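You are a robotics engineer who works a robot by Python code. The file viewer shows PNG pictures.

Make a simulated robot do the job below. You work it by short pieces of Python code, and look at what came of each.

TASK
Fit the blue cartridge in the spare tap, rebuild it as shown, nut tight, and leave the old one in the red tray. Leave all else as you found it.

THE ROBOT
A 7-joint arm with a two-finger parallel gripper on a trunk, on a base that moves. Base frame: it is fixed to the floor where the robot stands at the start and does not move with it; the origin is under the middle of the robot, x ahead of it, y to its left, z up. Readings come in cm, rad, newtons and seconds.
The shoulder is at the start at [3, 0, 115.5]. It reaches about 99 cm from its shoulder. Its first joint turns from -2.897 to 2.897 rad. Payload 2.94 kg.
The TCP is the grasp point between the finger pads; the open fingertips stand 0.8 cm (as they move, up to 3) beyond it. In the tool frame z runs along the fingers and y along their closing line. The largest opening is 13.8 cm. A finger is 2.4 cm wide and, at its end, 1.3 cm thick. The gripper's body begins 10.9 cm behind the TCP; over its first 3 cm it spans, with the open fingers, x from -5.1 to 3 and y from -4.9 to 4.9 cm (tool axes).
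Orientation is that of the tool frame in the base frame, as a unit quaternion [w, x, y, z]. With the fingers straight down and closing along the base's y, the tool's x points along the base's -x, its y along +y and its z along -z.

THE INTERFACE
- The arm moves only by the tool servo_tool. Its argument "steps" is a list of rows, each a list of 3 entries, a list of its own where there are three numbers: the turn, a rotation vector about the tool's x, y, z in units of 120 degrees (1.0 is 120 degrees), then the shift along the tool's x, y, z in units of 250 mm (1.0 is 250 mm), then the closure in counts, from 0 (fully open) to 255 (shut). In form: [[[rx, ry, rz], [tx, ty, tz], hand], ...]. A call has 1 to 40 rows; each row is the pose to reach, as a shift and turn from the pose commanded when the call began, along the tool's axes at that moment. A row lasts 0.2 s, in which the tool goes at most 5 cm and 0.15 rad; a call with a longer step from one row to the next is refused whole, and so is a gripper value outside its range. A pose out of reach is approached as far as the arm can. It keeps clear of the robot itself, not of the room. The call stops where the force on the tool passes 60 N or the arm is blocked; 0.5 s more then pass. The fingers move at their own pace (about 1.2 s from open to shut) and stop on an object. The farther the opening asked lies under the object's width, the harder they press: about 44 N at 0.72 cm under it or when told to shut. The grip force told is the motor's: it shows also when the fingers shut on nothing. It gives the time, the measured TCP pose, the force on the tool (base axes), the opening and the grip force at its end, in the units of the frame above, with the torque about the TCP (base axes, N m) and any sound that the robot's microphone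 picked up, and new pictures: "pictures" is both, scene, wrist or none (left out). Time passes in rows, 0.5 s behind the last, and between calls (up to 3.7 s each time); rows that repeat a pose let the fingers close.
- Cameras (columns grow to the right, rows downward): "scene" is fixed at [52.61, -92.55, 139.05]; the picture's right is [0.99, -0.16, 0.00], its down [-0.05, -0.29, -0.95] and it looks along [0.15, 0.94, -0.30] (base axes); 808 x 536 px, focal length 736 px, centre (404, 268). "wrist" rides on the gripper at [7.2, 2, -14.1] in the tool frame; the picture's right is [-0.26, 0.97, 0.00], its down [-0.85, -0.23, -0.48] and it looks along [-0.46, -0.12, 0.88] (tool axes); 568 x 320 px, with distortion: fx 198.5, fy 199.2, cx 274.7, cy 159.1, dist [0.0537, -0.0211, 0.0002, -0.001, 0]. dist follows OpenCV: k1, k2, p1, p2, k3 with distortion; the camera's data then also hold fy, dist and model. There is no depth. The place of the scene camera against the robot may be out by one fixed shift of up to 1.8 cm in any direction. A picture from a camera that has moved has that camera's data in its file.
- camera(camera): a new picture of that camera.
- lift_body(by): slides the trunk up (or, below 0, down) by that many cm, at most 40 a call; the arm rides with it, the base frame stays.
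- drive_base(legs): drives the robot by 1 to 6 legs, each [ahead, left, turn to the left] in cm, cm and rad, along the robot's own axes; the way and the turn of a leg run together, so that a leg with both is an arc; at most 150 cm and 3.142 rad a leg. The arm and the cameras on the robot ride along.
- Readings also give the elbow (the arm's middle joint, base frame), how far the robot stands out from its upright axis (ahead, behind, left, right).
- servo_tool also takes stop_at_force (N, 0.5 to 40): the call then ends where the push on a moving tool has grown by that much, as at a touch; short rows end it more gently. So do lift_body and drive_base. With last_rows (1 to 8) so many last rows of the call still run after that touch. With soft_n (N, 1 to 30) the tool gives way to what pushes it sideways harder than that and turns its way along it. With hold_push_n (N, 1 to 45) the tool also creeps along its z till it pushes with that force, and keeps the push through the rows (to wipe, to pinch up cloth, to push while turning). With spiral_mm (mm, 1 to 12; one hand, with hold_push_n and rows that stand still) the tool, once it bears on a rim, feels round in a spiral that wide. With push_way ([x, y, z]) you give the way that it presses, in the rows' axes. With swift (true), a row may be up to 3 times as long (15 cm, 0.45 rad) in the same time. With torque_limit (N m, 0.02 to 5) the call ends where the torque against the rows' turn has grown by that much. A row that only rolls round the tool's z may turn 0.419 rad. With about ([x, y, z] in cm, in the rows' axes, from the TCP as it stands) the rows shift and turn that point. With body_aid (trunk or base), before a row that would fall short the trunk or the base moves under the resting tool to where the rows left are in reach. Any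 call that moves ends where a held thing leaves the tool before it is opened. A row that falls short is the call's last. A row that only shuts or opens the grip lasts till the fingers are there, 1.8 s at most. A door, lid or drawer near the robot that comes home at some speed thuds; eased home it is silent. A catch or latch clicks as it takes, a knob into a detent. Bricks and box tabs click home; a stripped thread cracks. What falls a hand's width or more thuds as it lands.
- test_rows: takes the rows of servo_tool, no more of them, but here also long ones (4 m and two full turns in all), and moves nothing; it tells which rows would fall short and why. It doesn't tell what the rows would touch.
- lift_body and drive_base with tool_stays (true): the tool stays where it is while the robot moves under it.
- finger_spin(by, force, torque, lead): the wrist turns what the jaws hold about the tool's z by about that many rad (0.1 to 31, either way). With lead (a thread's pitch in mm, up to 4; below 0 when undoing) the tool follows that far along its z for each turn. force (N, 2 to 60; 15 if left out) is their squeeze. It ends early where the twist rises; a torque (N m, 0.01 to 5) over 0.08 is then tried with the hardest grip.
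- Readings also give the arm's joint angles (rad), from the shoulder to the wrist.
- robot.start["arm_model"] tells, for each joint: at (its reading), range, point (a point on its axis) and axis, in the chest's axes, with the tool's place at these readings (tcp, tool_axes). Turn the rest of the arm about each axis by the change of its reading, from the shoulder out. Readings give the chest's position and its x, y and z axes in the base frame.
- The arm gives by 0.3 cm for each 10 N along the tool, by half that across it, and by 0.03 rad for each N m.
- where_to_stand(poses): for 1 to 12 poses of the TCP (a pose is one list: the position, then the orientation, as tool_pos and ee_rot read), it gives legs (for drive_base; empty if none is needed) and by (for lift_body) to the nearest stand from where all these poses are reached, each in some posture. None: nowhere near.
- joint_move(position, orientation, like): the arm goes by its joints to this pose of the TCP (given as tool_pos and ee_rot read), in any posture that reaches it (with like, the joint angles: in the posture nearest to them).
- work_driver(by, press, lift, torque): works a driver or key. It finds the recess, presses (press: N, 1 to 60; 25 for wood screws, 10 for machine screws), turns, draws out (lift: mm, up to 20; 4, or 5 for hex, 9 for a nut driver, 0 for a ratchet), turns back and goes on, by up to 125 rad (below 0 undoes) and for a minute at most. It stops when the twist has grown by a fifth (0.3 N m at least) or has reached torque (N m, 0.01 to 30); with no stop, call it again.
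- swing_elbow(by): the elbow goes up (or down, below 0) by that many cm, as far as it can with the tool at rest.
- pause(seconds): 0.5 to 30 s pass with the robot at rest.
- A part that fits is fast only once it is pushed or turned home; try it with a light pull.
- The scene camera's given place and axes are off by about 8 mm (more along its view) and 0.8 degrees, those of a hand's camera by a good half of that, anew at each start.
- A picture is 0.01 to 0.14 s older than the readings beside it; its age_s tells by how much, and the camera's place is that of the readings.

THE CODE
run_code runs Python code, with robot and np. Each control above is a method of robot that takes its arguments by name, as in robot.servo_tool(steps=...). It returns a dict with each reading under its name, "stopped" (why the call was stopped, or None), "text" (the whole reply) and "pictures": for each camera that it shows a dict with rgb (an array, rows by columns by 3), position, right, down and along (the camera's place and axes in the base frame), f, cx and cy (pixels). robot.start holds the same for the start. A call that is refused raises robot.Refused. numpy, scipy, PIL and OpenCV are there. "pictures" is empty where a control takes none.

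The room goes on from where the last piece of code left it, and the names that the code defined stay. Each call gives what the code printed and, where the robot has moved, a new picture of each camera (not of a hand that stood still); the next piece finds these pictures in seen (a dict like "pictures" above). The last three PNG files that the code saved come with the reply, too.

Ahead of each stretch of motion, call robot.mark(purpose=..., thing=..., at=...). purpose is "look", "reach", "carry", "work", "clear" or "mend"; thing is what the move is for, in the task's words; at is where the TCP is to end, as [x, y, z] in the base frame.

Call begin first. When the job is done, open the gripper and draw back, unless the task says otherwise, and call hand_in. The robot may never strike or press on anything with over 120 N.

Request:
begin()

```text
The code runs in /workdir/runs/start0.
clock: 0.0
tool_pos: [38.08, 20.23, 110.7]
ee_rot: [0.0, -0.001, 1.0, -0.001]
wrist_force: [-0.2, -0.1, 0.0]
moment: [0.0, 0.01, -0.01]
gripper_width: 13.82
gripper_force: 0.0
joint angles: [-0.723, 0.126, -0.218, 1.922, 0.03, 1.098, 0.494]
elbow: [9.43, 4.54, 150.79]
trunk travel left (down, up): [-37.5, 7.9]
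robot x, y, heading: [-0.33, 0.01, 0.003]
stands out: [43.2, 28.3, 29.5, 28.3]
chest position: [-0.09, 0.04, 115.41]
chest axes: [[1.0, 0.0, 0.0], [0.0, 1.0, 0.0], [0.0, 0.0, 1.0]]
at 0 s; pictures: scene, wrist
```

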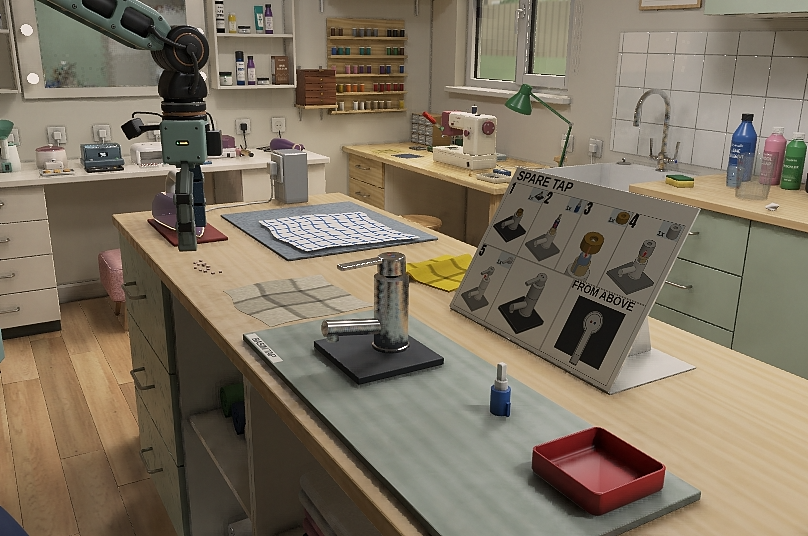

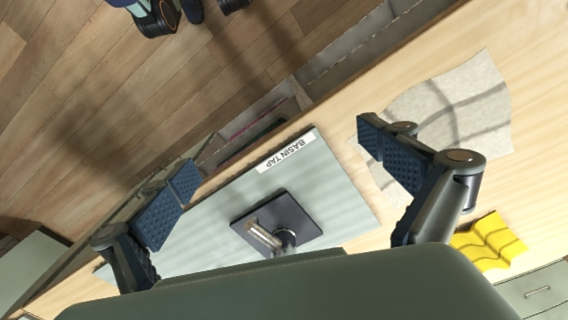

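```python
from PIL import Image
import cv2, json
print(robot.start.keys())
print(robot.start['arm_model'])
for k,v in robot.start['pictures'].items():
    print(k,{a:b for a,b in v.items() if a!='rgb'})
S0=robot.start['pictures']['scene']
def crop(im,box,s,name):
    a=Image.fromarray(im).crop(box); a=a.resize((int(a.width*s),int(a.height*s)),Image.LANCZOS); a.save(name)
crop(S0['rgb'],(440,155,710,405),5,'a.png')
crop(S0['rgb'],(300,230,530,430),5,'b.png')
```

```text
dict_keys(['stopped', 'text', 'clock', 'tool_pos', 'ee_rot', 'wrist_force', 'moment', 'gripper_width', 'gripper_force', 'joint angles', 'elbow', 'trunk travel left (down, up)', 'robot x, y, heading', 'stands out', 'chest position', 'chest axes', 'pictures', 'arm_model'])
{'at': [-0.72292, 0.12584, -0.21764, 1.92126, 0.03054, 1.09746, 0.49306], 'range': [[-2.86234, 2.86234], [-1.46608, 2.05949], [-2.56563, 2.56563], [0.03491, 2.56563], [-2.86234, 2.86234], [-2.00713, 2.00713], [-3.00197, 3.00197]], 'point': [[3.0, 0.0, -14.0], [3.0, 0.0, 0.0], [4.02, 0.9, 10.71], [9.36, 4.63, 35.3], [19.47, 10.18, 33.23], [38.13, 20.21, 22.39], [38.13, 20.21, 15.39]], 'axis': [[0.0, 0.0, -1.0], [-0.6616, 0.7498, 0.0], [0.0941, 0.083, 0.9921], [-0.4854, 0.8739, -0.0271], [0.784, 0.4214, -0.4558], [-0.4734, 0.8809, 0.0001], [0.0, 0.0001, -1.0]], 'slides': [False, False, False, False, False, False, False], 'tcp': [38.13, 20.21, -4.81], 'tool_axes': [[-1.0, 0.0, 0.0], [0.0, 1.0, 0.0001], [0.0, 0.0001, -1.0]]}
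scene {'position': array([ 52.61, -92.55, 139.05]), 'right': array([ 0.9871, -0.1599,  0.    ]), 'down': array([-0.0476, -0.2936, -0.9547]), 'along': array([ 0.1527,  0.9424, -0.2974]), 'f': 736.3, 'cx': 404.0, 'cy': 268.0, 'age_s': 0.036}
wrist {'position': array([ 30.79,  22.17, 124.8 ]), 'right': array([2.611e-01, 9.653e-01, 7.000e-04]), 'down': array([ 0.849 , -0.23  ,  0.4757]), 'along': array([ 0.4594, -0.1237, -0.8796]), 'f': 198.5, 'cx': 274.7, 'cy': 159.1, 'fy': 199.2, 'dist': array([ 0.0537, -0.0211,  0.0002, -0.001 ,  0.    ]), 'model': 'radial', 'age_s': 0.054}
at 0 s; pictures: a.png, b.png
```

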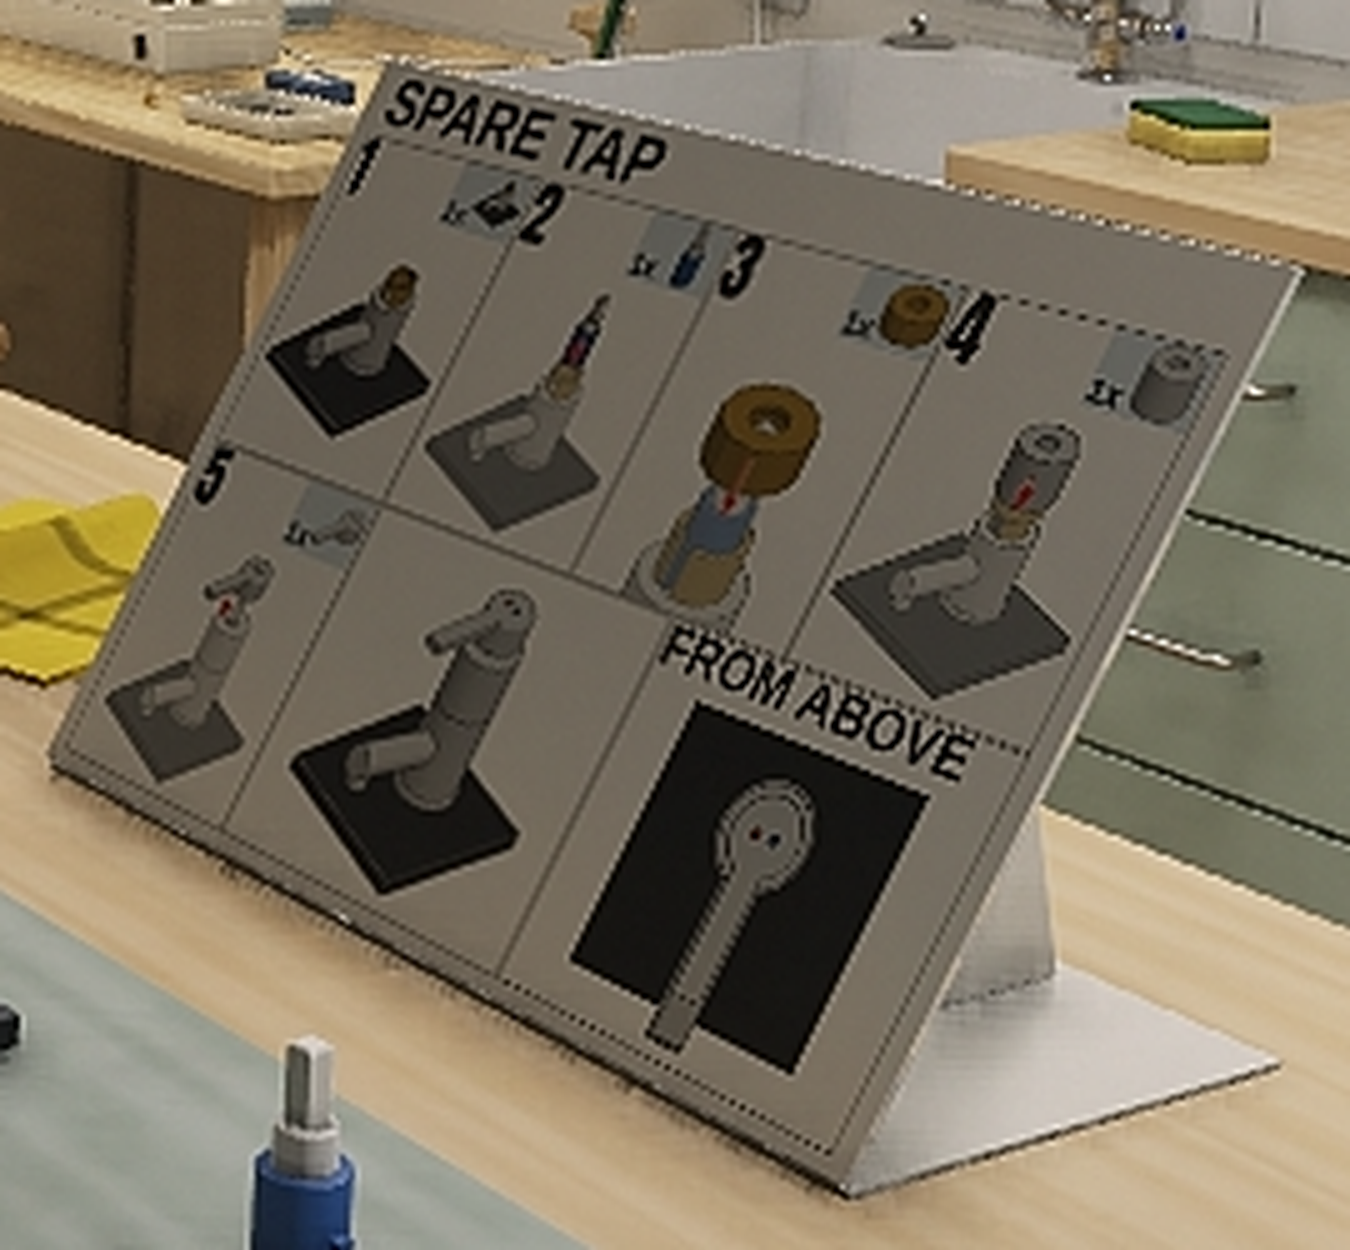

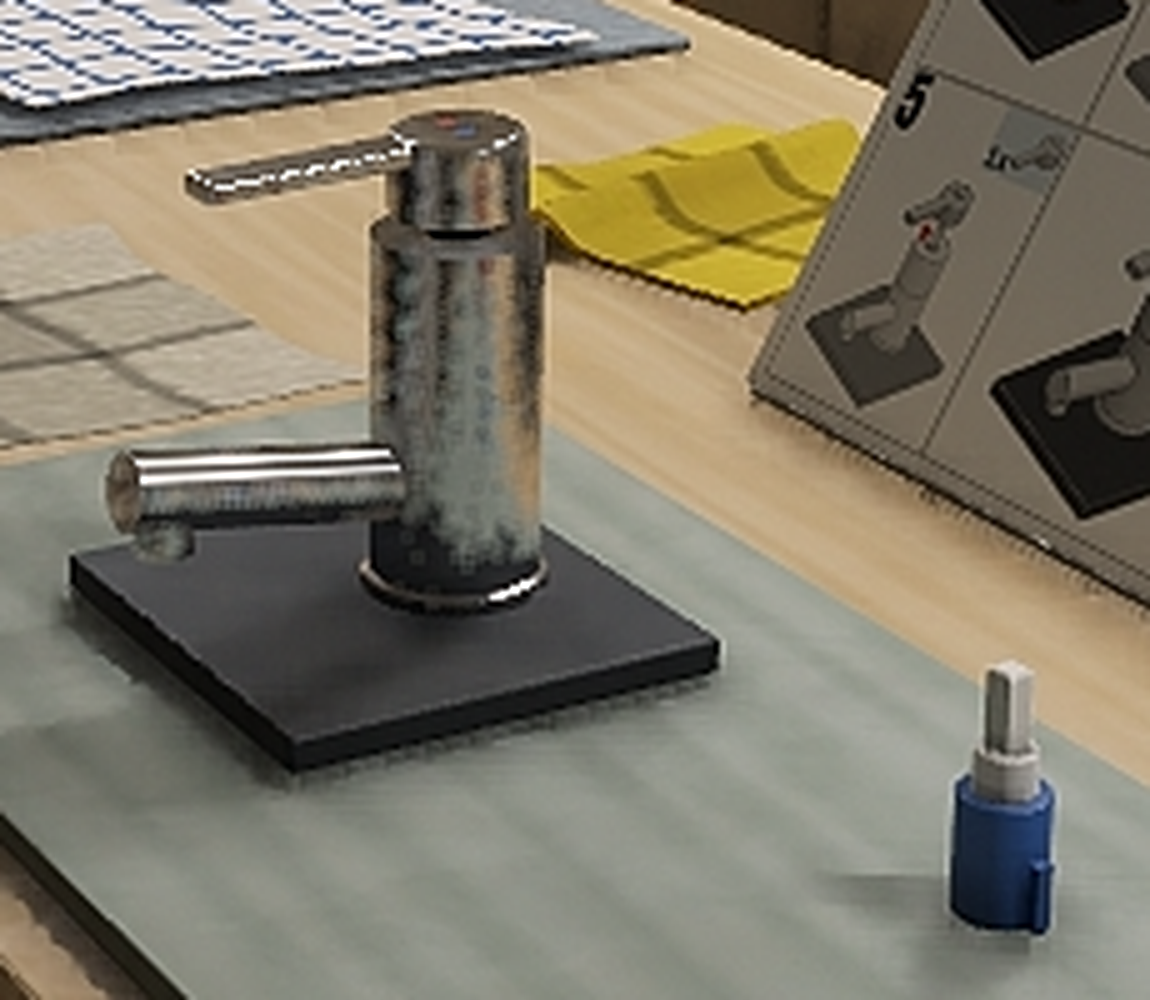

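```python
W0=robot.start['pictures']['wrist']
crop(W0['rgb'],(200,110,400,290),6,'a.png')
crop(S0['rgb'],(465,180,625,300),8,'b.png')
crop(S0['rgb'],(470,350,530,430),12,'c.png')
def ray(c,u,v):
    if 'dist' in c:
        K=np.array([[c['f'],0,c['cx']],[0,c['fy'],c['cy']],[0,0,1]])
        p=cv2.undistortPointsIter(np.array([[[u,v]]],float),K,np.array(c['dist']),None,None,(3,100,1e-9))[0,0]
    else: p=[(u-c['cx'])/c['f'],(v-c['cy'])/c['f']]
    d=p[0]*np.array(c['right'])+p[1]*np.array(c['down'])+np.array(c['along'])
    return np.array(c['position'],float),d/np.linalg.norm(d)
def onz(c,u,v,z):
    o,d=ray(c,u,v); return o+d*(z-o[2])/d[2]
def tri(*obs):
    A=np.zeros((3,3));b=np.zeros(3);rs=[]
    for c,u,v in obs:
        o,d=ray(c,u,v);M=np.eye(3)-np.outer(d,d);A+=M;b+=M@o;rs.append((o,M))
    p=np.linalg.solve(A,b); return p,[round(float(np.linalg.norm(M@(p-o))),2) for o,M in rs]
def proj(c,P):
    P=np.atleast_2d(P).astype(float)-np.array(c['position'])
    x=P@np.array(c['right']);y=P@np.array(c['down']);z=P@np.array(c['along'])
    x=x/z;y=y/z
    if 'dist' in c:
        k1,k2,p1,p2,k3=c['dist'];r2=x*x+y*y;f=1+k1*r2+k2*r2**2+k3*r2**3
        x,y=x*f+2*p1*x*y+p2*(r2+2*x*x),y*f+p1*(r2+2*y*y)+2*p2*x*y
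    return np.c_[c['cx']+c['f']*x,c['cy']+c.get('fy',c['f'])*y]
np.set_printoptions(precision=3,suppress=True)
```

```text
at 0 s; pictures: a.png, b.png, c.png
```

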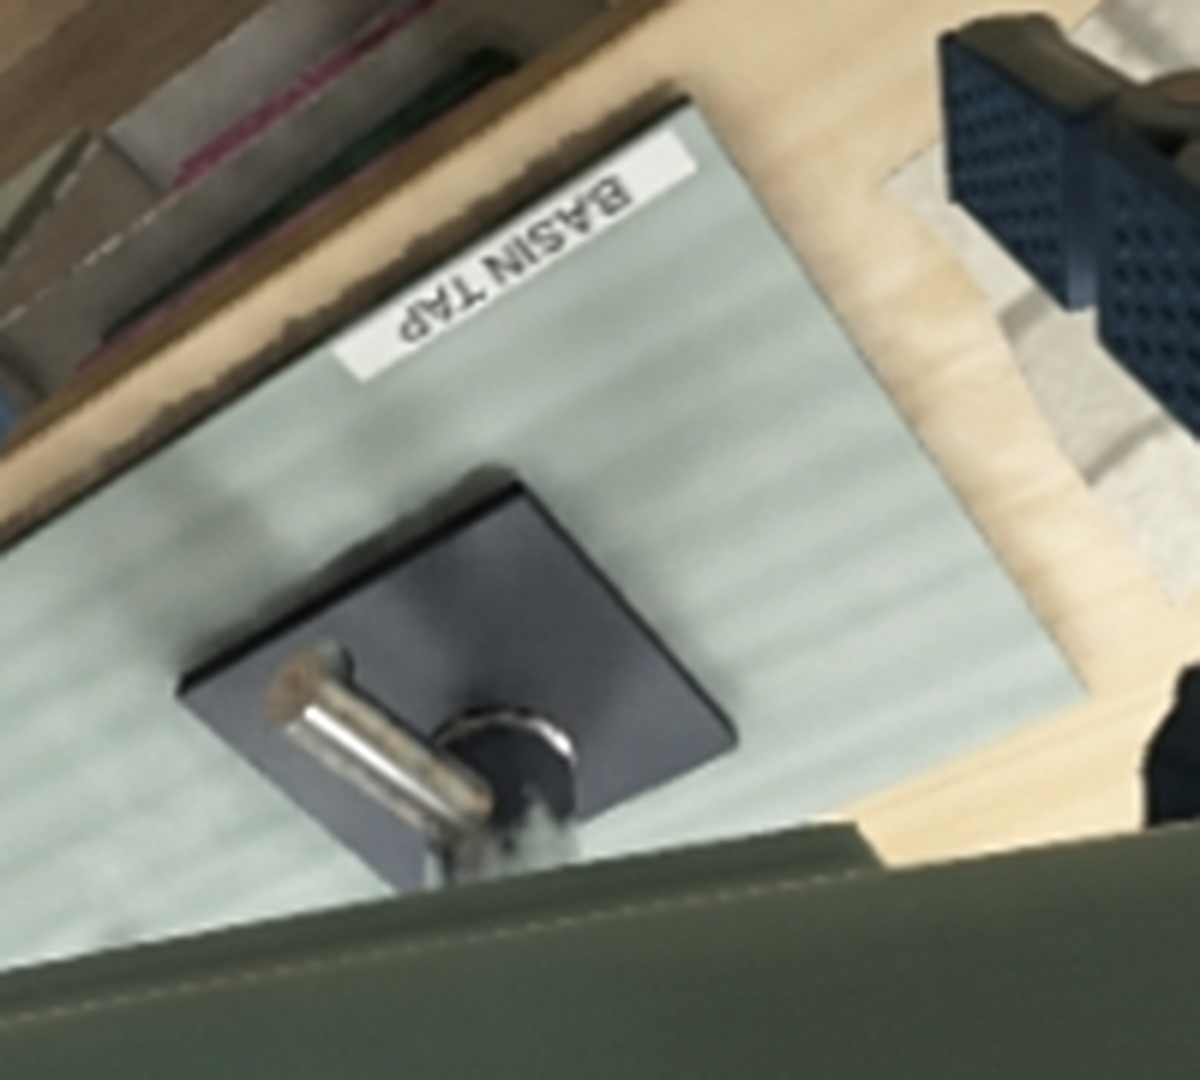

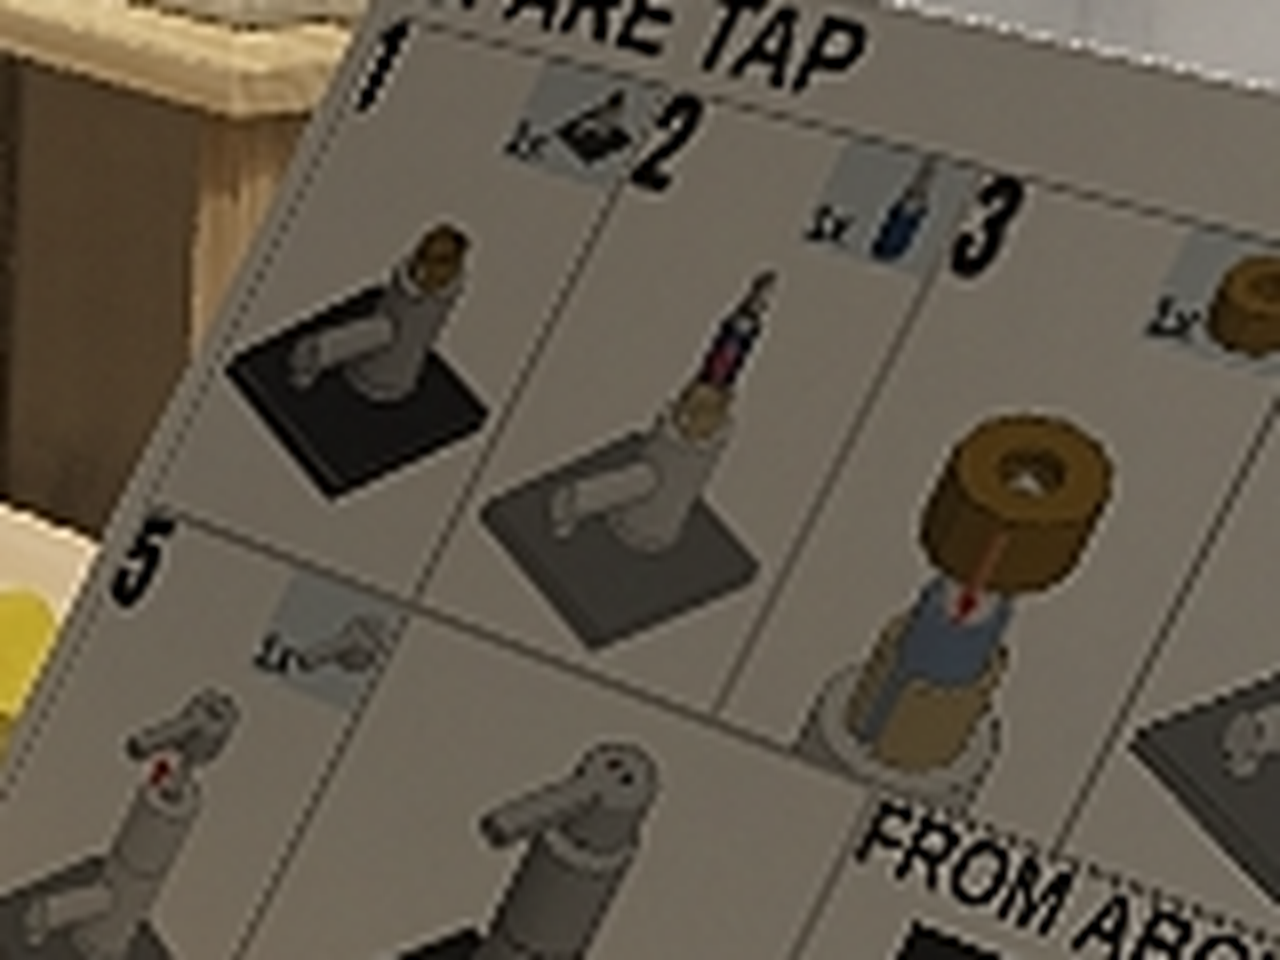

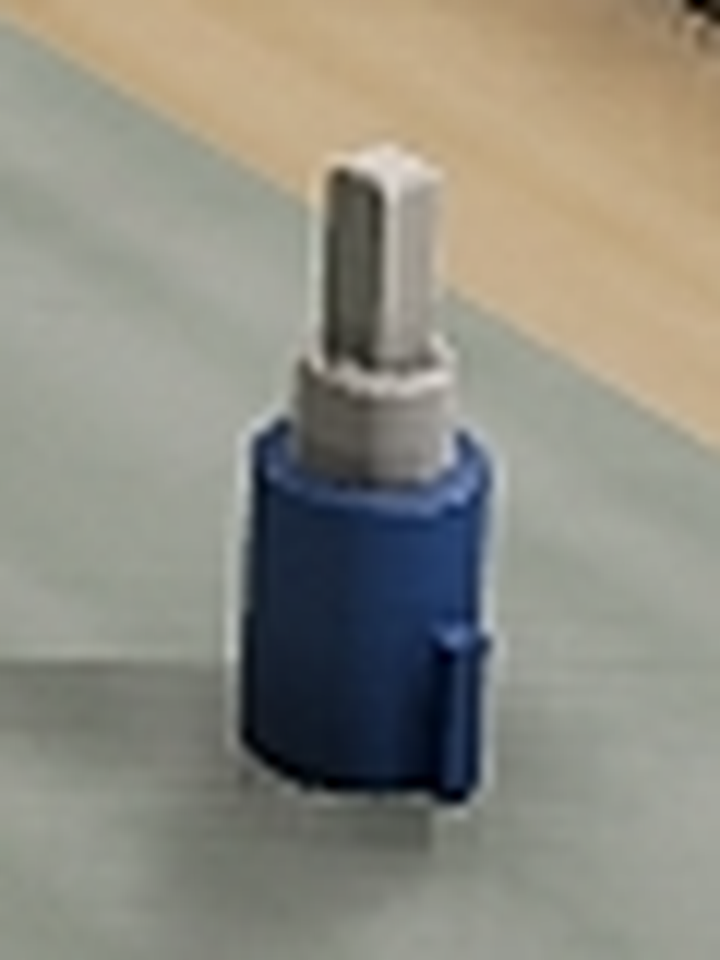

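```python
print(tri((S0,314,341.6),(W0,287,191.2)))
print(tri((S0,359,378.4),(W0,230.3,225.3)))
print(tri((S0,243.5,334.5),(W0,315.5,126.7)))
print('spout end',tri((S0,324.6,328),(W0,248.5,224.5)))
for z in (90,91,92,93):
    print(z,[onz(S0,*p,z) for p in [(314,341.6),(359,378.4),(444,358.2)]],[onz(W0,*p,z) for p in [(287,191.2),(230.3,225.3),(323,233.7)]])
```

```text
(array([55.728, 18.111, 92.335]), [0.15, 0.15])
(array([61.544,  3.588, 92.329]), [0.12, 0.12])
(array([44.152, 26.132, 91.099]), [0.14, 0.14])
spout end (array([57.147, 10.047, 97.806]), [0.15, 0.15])
90 [array([56.017, 23.897, 90.   ]), array([62.1  ,  8.563, 90.   ]), array([76.344, 13.722, 90.   ])] [array([57.319, 17.795, 90.   ]), array([63.581,  2.271, 90.   ]), array([72.244, 23.351, 90.   ])]
91 [array([55.948, 21.523, 91.   ]), array([61.906,  6.501, 91.   ]), array([75.86 , 11.556, 91.   ])] [array([56.557, 17.921, 91.   ]), array([62.638,  2.843, 91.   ]), array([71.052, 23.317, 91.   ])]
92 [array([55.878, 19.149, 92.   ]), array([61.713,  4.44 , 92.   ]), array([75.376,  9.389, 92.   ])] [array([55.794, 18.046, 92.   ]), array([61.696,  3.415, 92.   ]), array([69.861, 23.283, 92.   ])]
93 [array([55.809, 16.775, 93.   ]), array([61.52 ,  2.378, 93.   ]), array([74.892,  7.222, 93.   ])] [array([55.032, 18.172, 93.   ]), array([60.754,  3.987, 93.   ]), array([68.67 , 23.249, 93.   ])]
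at 0 s; pictures: none, as the robot has not moved
```

```python
zm=91.1
print('tap base',onz(S0,391,345,92.7))
ax=onz(S0,391,345,92.7)
for z in np.arange(92,112,1.0): print(z,proj(S0,[ax[0],ax[1],z]))
print('cart',onz(S0,500,412.5,zm))
c=onz(S0,500,412.5,zm)
for z in np.arange(91.1,100,1.0): print(z,proj(S0,[c[0],c[1],z]))
print('tray top',[onz(S0,*p,zm+3.5) for p in [(531,449),(598,426),(667,467),(598,497)]])
print('mat',[onz(S0,*p,zm) for p in [(243.5,334.5),(701,492),(385,309),(590,535)]])
print('sheet',[onz(S0,*p,zm-0.6) for p in [(450,309),(609,394),(696,368)]])
print('edge',[onz(S0,*p,zm-0.6) for p in [(113,215),(240,355),(405,535)]])
crop(S0['rgb'],(0,180,808,536),2,'a.png')
```

```text
tap base [67.813 14.156 92.7  ]
92.0 [[391.049 349.055]]
93.0 [[391.016 343.232]]
94.0 [[390.983 337.379]]
95.0 [[390.949 331.496]]
96.0 [[390.916 325.583]]
97.0 [[390.882 319.639]]
98.0 [[390.848 313.665]]
99.0 [[390.814 307.66 ]]
100.0 [[390.78  301.623]]
101.0 [[390.746 295.555]]
102.0 [[390.711 289.456]]
103.0 [[390.676 283.324]]
104.0 [[390.641 277.16 ]]
105.0 [[390.606 270.964]]
106.0 [[390.571 264.735]]
107.0 [[390.535 258.473]]
108.0 [[390.499 252.178]]
109.0 [[390.464 245.85 ]]
110.0 [[390.427 239.487]]
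111.0 [[390.391 233.091]]
cart [79.521 -7.094 91.1  ]
91.1 [[500.029 412.48 ]]
92.1 [[500.319 405.787]]
93.1 [[500.61  399.053]]
94.1 [[500.903 392.279]]
95.1 [[501.198 385.463]]
96.1 [[501.495 378.606]]
97.1 [[501.794 371.706]]
98.1 [[502.094 364.765]]
99.1 [[502.396 357.78 ]]
tray top [array([ 78.612, -22.156,  94.6  ]), array([ 88.237, -18.453,  94.6  ]), array([ 92.018, -28.052,  94.6  ]), array([ 82.375, -32.048,  94.6  ])]
mat [array([44.264, 26.285, 91.1  ]), array([ 96.363, -28.226,  91.1  ]), array([69.65, 34.68, 91.1 ]), array([ 81.278, -33.28 ,  91.1  ])]
sheet [array([81.931, 34.317, 90.5  ]), array([96.799, -3.238, 90.5  ]), array([113.737,   2.843,  90.5  ])]
edge [array([  2.931, 125.431,  90.5  ]), array([43.995, 19.097, 90.5  ]), array([ 62.928, -29.507,  90.5  ])]
at 0 s; pictures: a.png
```

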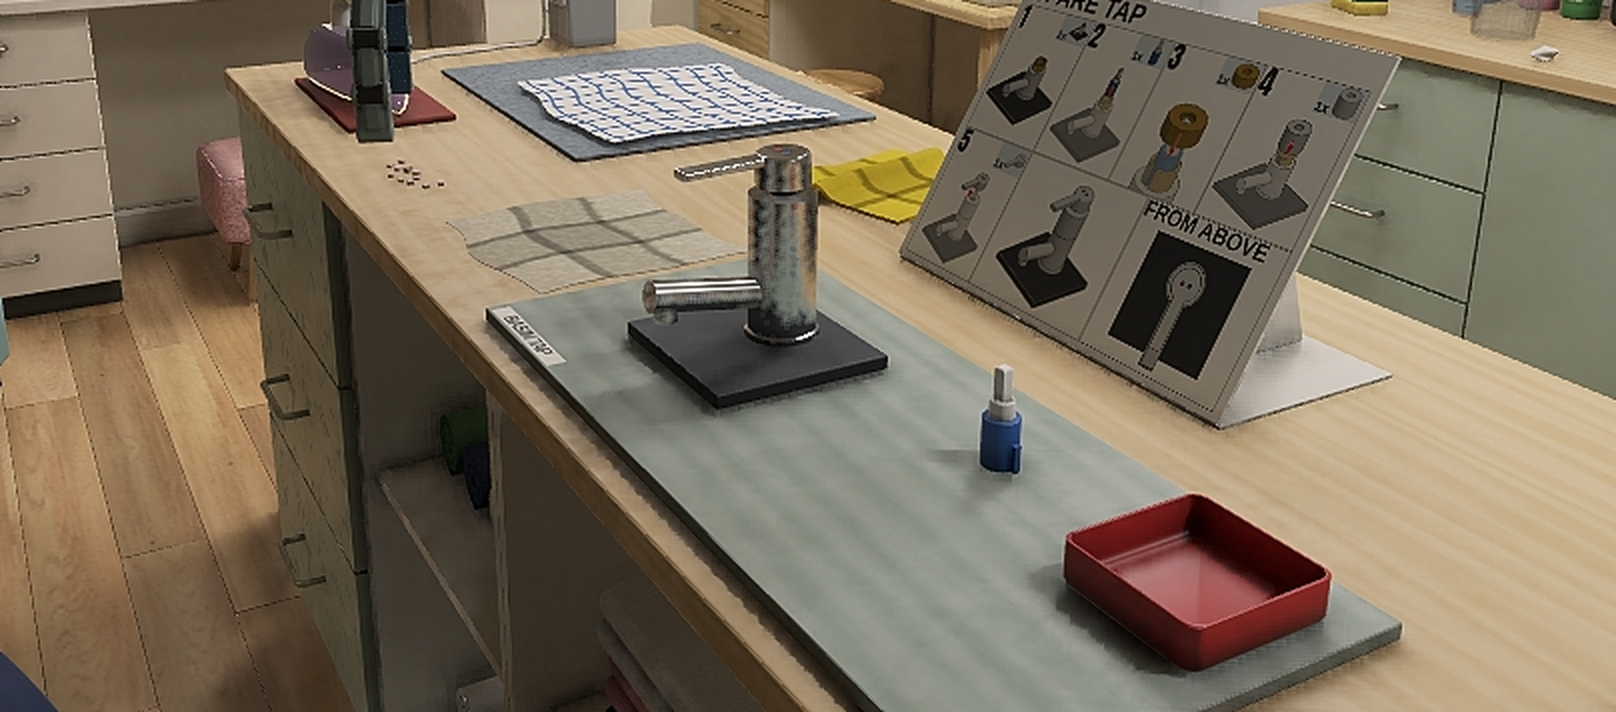

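```python
from scipy.spatial.transform import Rotation as Rot, Slerp
def Rdown(yaw):  # deg
    return Rot.from_euler('z',yaw,degrees=True)*Rot.from_matrix(np.diag([-1,1,-1.]))
def q_of(R):
    x,y,z,w=R.as_quat(); return [w,x,y,z]
def R_of(q): return Rot.from_quat([q[1],q[2],q[3],q[0]])
poses=[[67.8,14.2,118]+q_of(Rdown(21)),[67.8,14.2,102]+q_of(Rdown(21)),[79.5,-7.1,98]+q_of(Rdown(117)),[79.5,-7.1,112]+q_of(Rdown(117)),[85.3,-25.2,99]+q_of(Rdown(21)),[85.3,-25.2,110]+q_of(Rdown(21))]
r=robot.where_to_stand(poses=[[float(x) for x in p] for p in poses]); print(r)
print(robot.start['text'])
crop(W0['rgb'],(0,0,568,320),2.5,'a.png')
```

```text
{'stopped': None, 'text': 'legs: [[30.0, -22.5, 0.0]]\nby: 0.0', 'legs': [[30.0, -22.5, 0.0]], 'by': 0.0, 'pictures': {}}
clock: 0.0
tool_pos: [38.08, 20.23, 110.7]
ee_rot: [0.0, -0.001, 1.0, -0.001]
wrist_force: [-0.2, -0.1, 0.0]
moment: [0.0, 0.01, -0.01]
gripper_width: 13.82
gripper_force: 0.0
joint angles: [-0.723, 0.126, -0.218, 1.922, 0.03, 1.098, 0.494]
elbow: [9.43, 4.54, 150.79]
trunk travel left (down, up): [-37.5, 7.9]
robot x, y, heading: [-0.33, 0.01, 0.003]
stands out: [43.2, 28.3, 29.5, 28.3]
chest position: [-0.09, 0.04, 115.41]
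chest axes: [[1.0, 0.0, 0.0], [0.0, 1.0, 0.0], [0.0, 0.0, 1.0]]
at 0 s; pictures: scene, wrist, a.png
```

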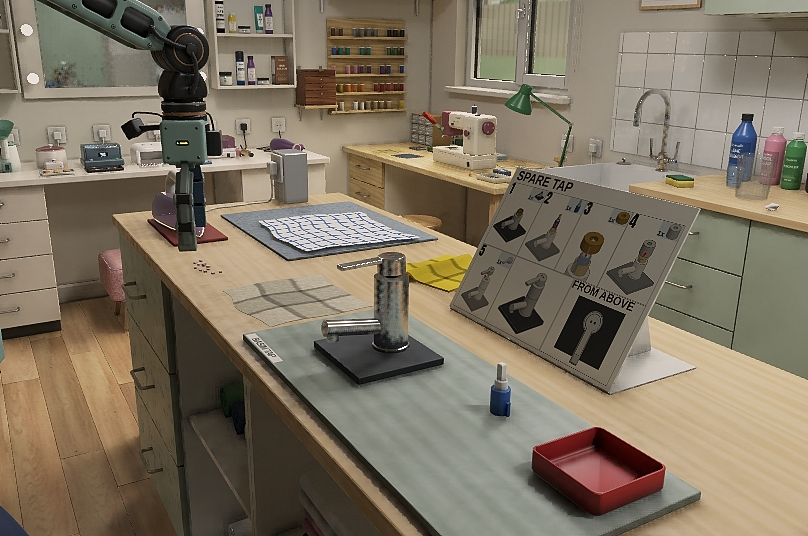

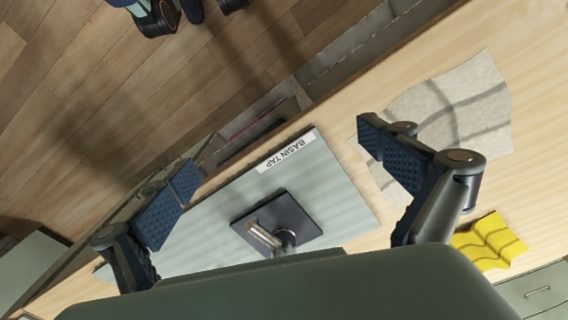

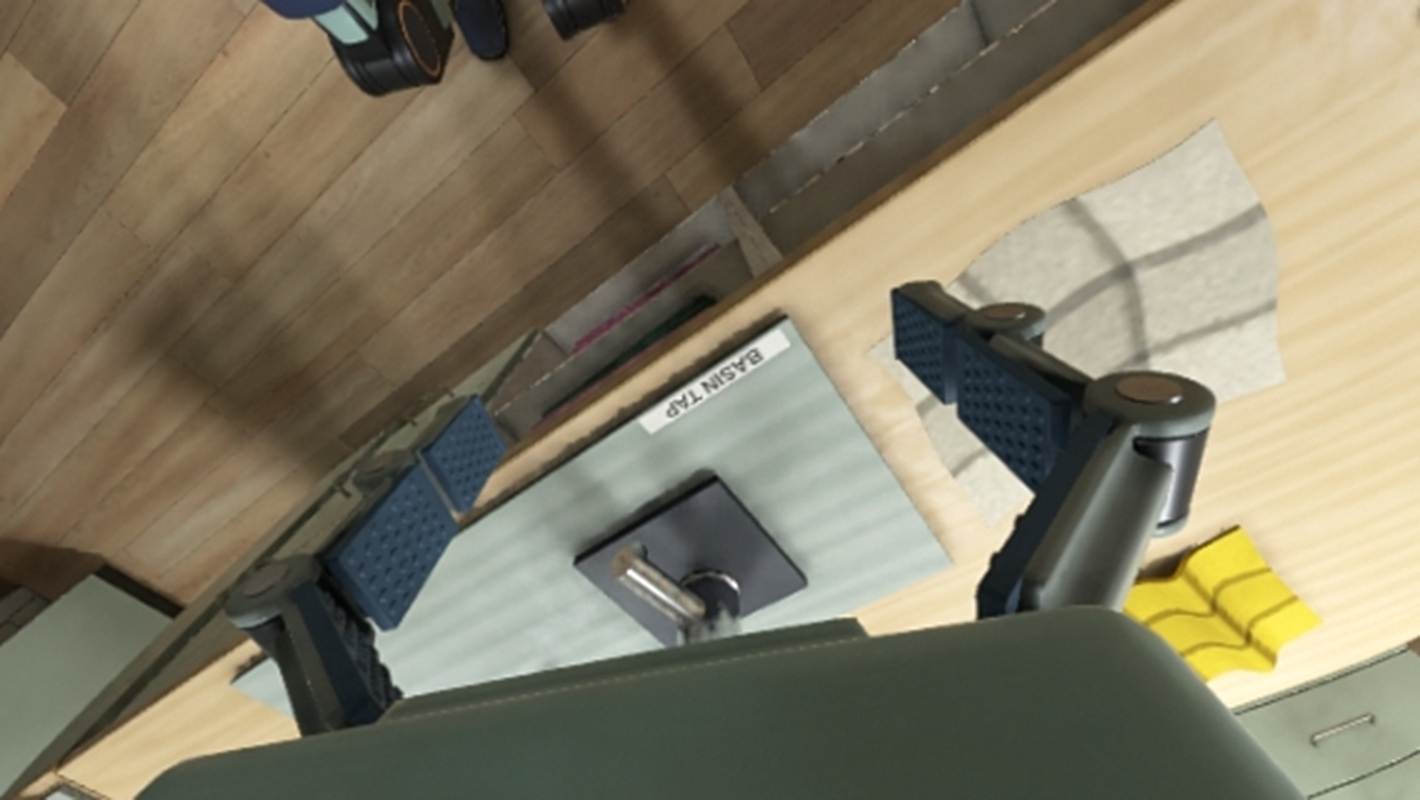

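```python
th=0.363
d=np.array([23.2+0.33,-22.8])
c,s=np.cos(-th/2),np.sin(-th/2)
v=np.array([c*d[0]-s*d[1],s*d[0]+c*d[1]])/(np.sin(th/2)/(th/2))
print(v)
robot.mark(purpose="reach",thing="spare tap",at=[51.5,9.8,110.7])
r=robot.drive_base(legs=[[float(v[0]),float(v[1]),th]])
print(r['text'])
```

```text
[ 19.133 -26.82 ]
clock: 3.1
tool_pos: [52.05, 9.64, 110.61]
ee_rot: [0.0, -0.178, 0.984, 0.0]
wrist_force: [1.0, -0.3, -0.5]
moment: [0.04, 0.01, 0.0]
gripper_width: 13.82
gripper_force: 0.0
joint angles: [-0.723, 0.126, -0.218, 1.922, 0.03, 1.098, 0.494]
elbow: [30.53, -15.27, 150.69]
trunk travel left (down, up): [-37.5, 7.9]
robot x, y, heading: [23.29, -22.4, 0.359]
stands out: [43.2, 28.3, 29.5, 28.3]
chest position: [23.35, -22.69, 115.49]
chest axes: [[0.9364, 0.3509, 0.0], [-0.3509, 0.9364, 0.0001], [0.0001, -0.0001, 1.0]]
at 3 s; pictures: scene, wrist
```

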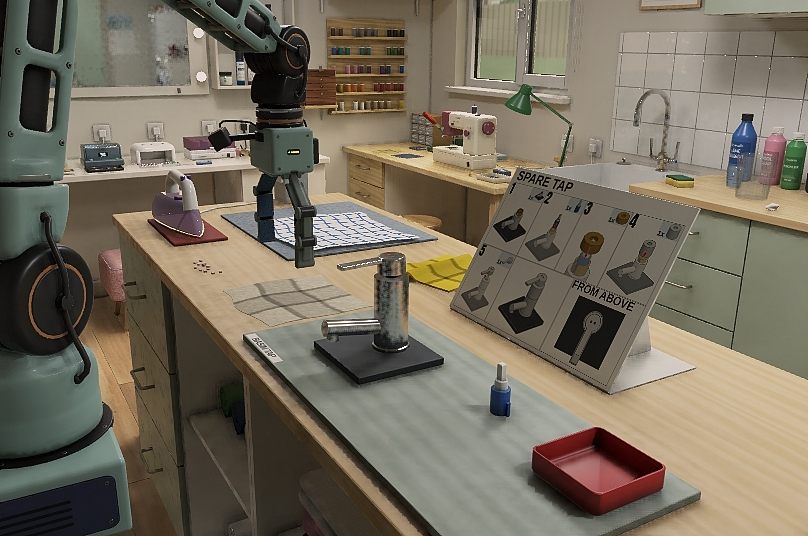

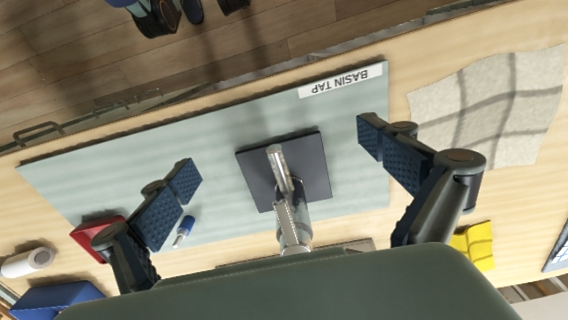

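```python
W1=seen['wrist'];S1=seen['scene']
print({a:b for a,b in W1.items() if a!='rgb'})
crop(W1['rgb'],(220,115,350,265),8,'a.png')
crop(S1['rgb'],(240,160,420,320),7,'b.png')
P=np.array(r['tool_pos']);R=R_of(r['ee_rot'])
for sy in (-1,1):
    for sx in (-1,1):
        for yy in (6.9,8.2):
            p=P+R.apply([1.2*sx,yy*sy,0.8]); print(sx,sy*yy,p,(proj(S1,p)-[240,160])*7,proj(W1,p))
```

```text
{'position': array([ 44.43,   8.94, 124.92]), 'right': array([-0.094,  0.996, -0.001]), 'down': array([0.875, 0.083, 0.476]), 'along': array([ 0.474,  0.044, -0.879]), 'f': 198.5, 'cx': 274.7, 'cy': 159.1, 'fy': 199.2, 'dist': array([ 0.054, -0.021,  0.   , -0.001,  0.   ]), 'model': 'radial', 'age_s': 0.029}
-1 -6.9 [ 55.591   3.598 109.81 ] [[505.743 732.47 ]] [[205.365 182.431]]
-1 -8.2 [ 56.047   2.38  109.81 ] [[532.376 749.753]] [[192.183 185.521]]
1 -6.9 [ 53.343   2.757 109.81 ] [[389.415 750.692]] [[193.55 160.2 ]]
1 -8.2 [ 53.799   1.539 109.81 ] [[415.072 768.376]] [[179.575 163.639]]
-1 6.9 [ 50.757  16.523 109.81 ] [[254.859 569.669]] [[358.546 146.737]]
-1 8.2 [ 50.301  17.741 109.81 ] [[233.86  556.043]] [[374.939 142.939]]
1 6.9 [ 48.509  15.682 109.81 ] [[148.036 584.316]] [[356.533 119.44 ]]
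1 8.2 [ 48.053  16.9   109.81 ] [[127.859 570.409]] [[374.105 114.977]]
at 3 s; pictures: a.png, b.png
```

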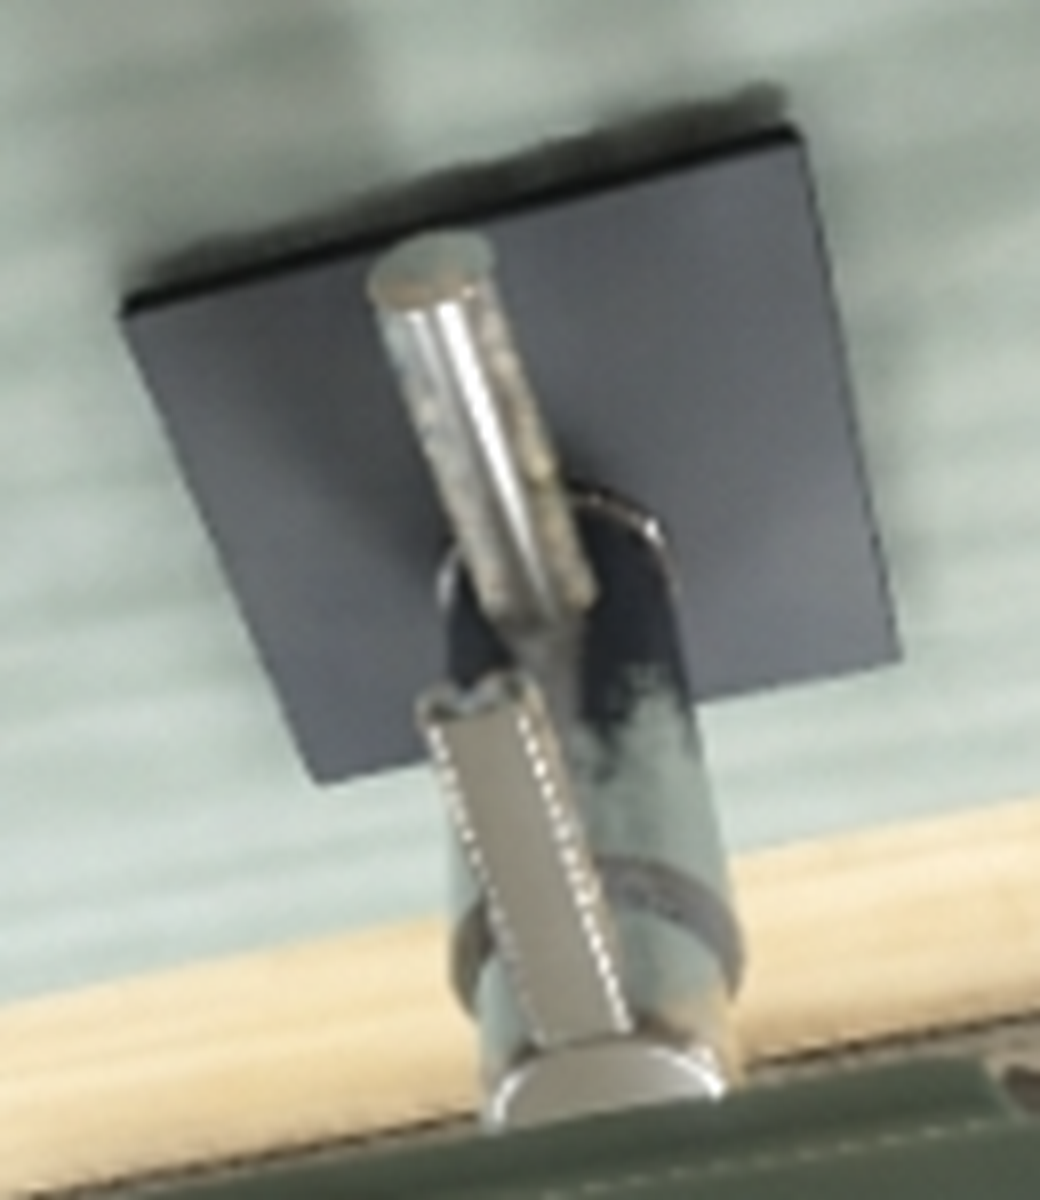

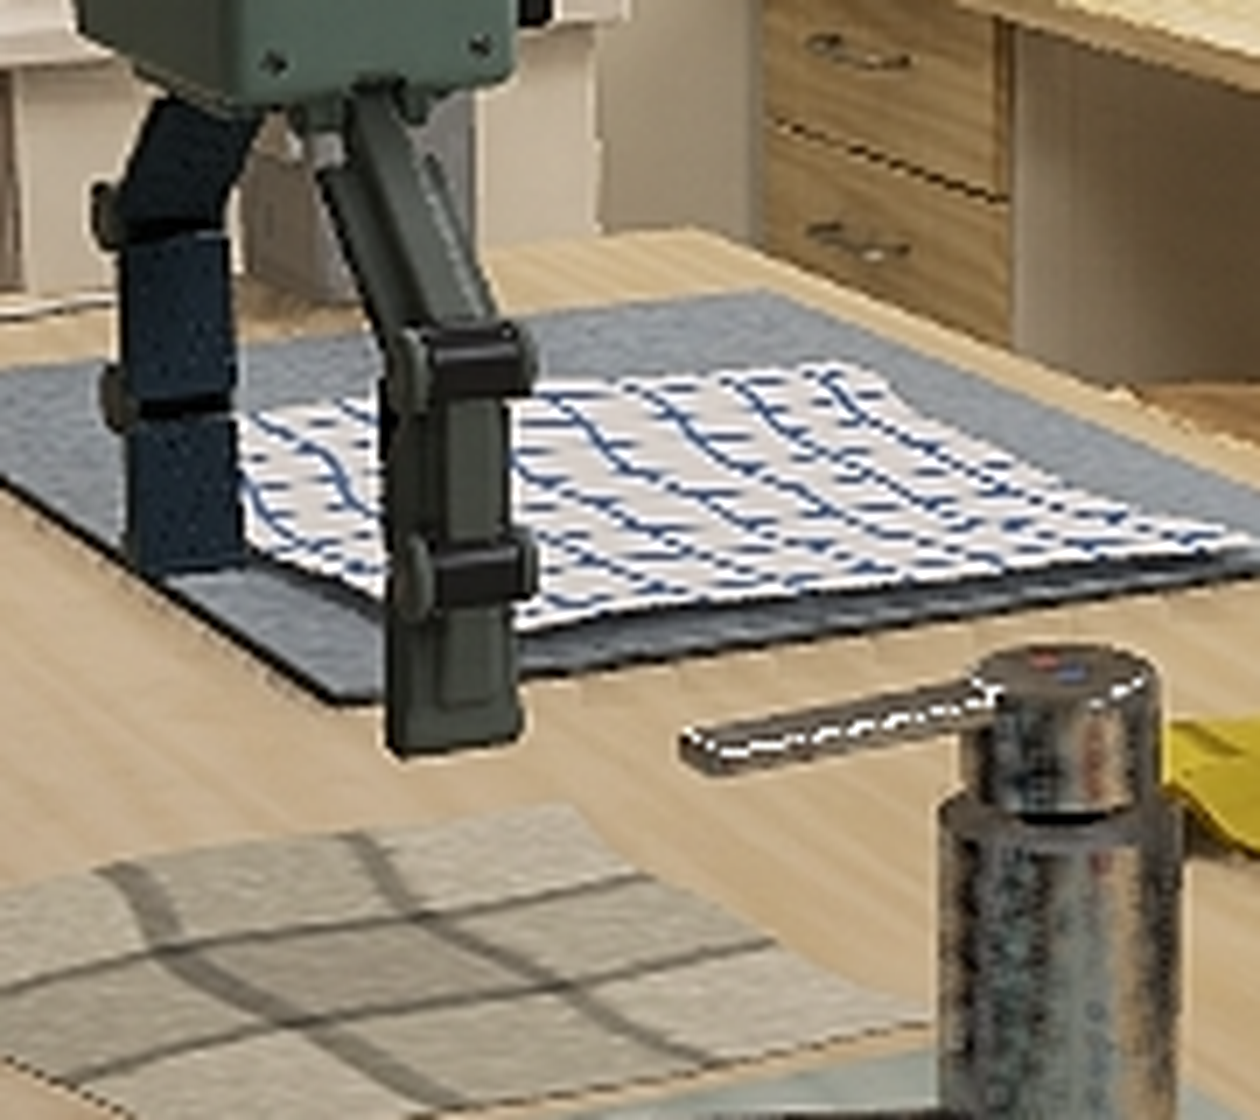

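```python
def cp(box,s,X,Y,half=0.0): return (box[0]+X/s-half,box[1]+Y/s-half)
b=(220,115)
A1=cp(b,8,800,140);B1=cp(b,8,122,320);C1=cp(b,8,315,785);D1=cp(b,8,902,658)
print(tri((S0,314,341.6),(W0,287,191.2),(W1,*A1)))
print(tri((S0,359,378.4),(W0,230.3,225.3),(W1,*B1)))
print(tri((S0,444,358.2),(W1,*C1)))
print(tri((W0,323,233.7),(W1,*D1)))
print('lever tip',tri((S0,*cp((240,160),7,697,740)),(W1,*cp(b,8,478,712))))
def circ(c,z,rad,n=60):
    a=np.linspace(0,2*np.pi,n); return np.c_[c[0]+rad*np.cos(a),c[1]+rad*np.sin(a),np.full(n,z)]
def overlay(cam,box,s,curves,name,off=(0,0)):
    a=Image.fromarray(cam['rgb']).crop(box); a=np.array(a.resize((int(a.width*s),int(a.height*s)),Image.BICUBIC))
    cols=[(255,0,0),(0,255,0),(0,128,255),(255,255,0),(255,0,255),(0,255,255)]
    for i,cv in enumerate(curves):
        p=(proj(cam,cv)+np.array(off)-np.array(box[:2]))*s
        for q in p: cv2.circle(a,(int(round(q[0])),int(round(q[1]))),1,cols[i%6],-1)
    Image.fromarray(a).save(name)
c=[67.9,14.2]
cur=[circ(c,92.6,3.0),circ(c,104.3,2.7),circ(c,107.4,2.15),circ(c,99.5,2.7)]
overlay(W1,(220,115,350,265),8,cur,'a.png')
overlay(S1,(340,240,440,365),9,cur,'b.png')
```

```text
(array([55.841, 18.009, 92.342]), [0.13, 0.25, 0.22])
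(array([61.625,  3.43 , 92.386]), [0.09, 0.24, 0.21])
(array([75.258,  8.497, 92.501]), [0.12, 0.12])
(array([69.732, 23.336, 92.228]), [0.11, 0.11])
lever tip (array([ 59.786,  10.966, 107.2  ]), [0.02, 0.02])
at 3 s; pictures: a.png, b.png
```

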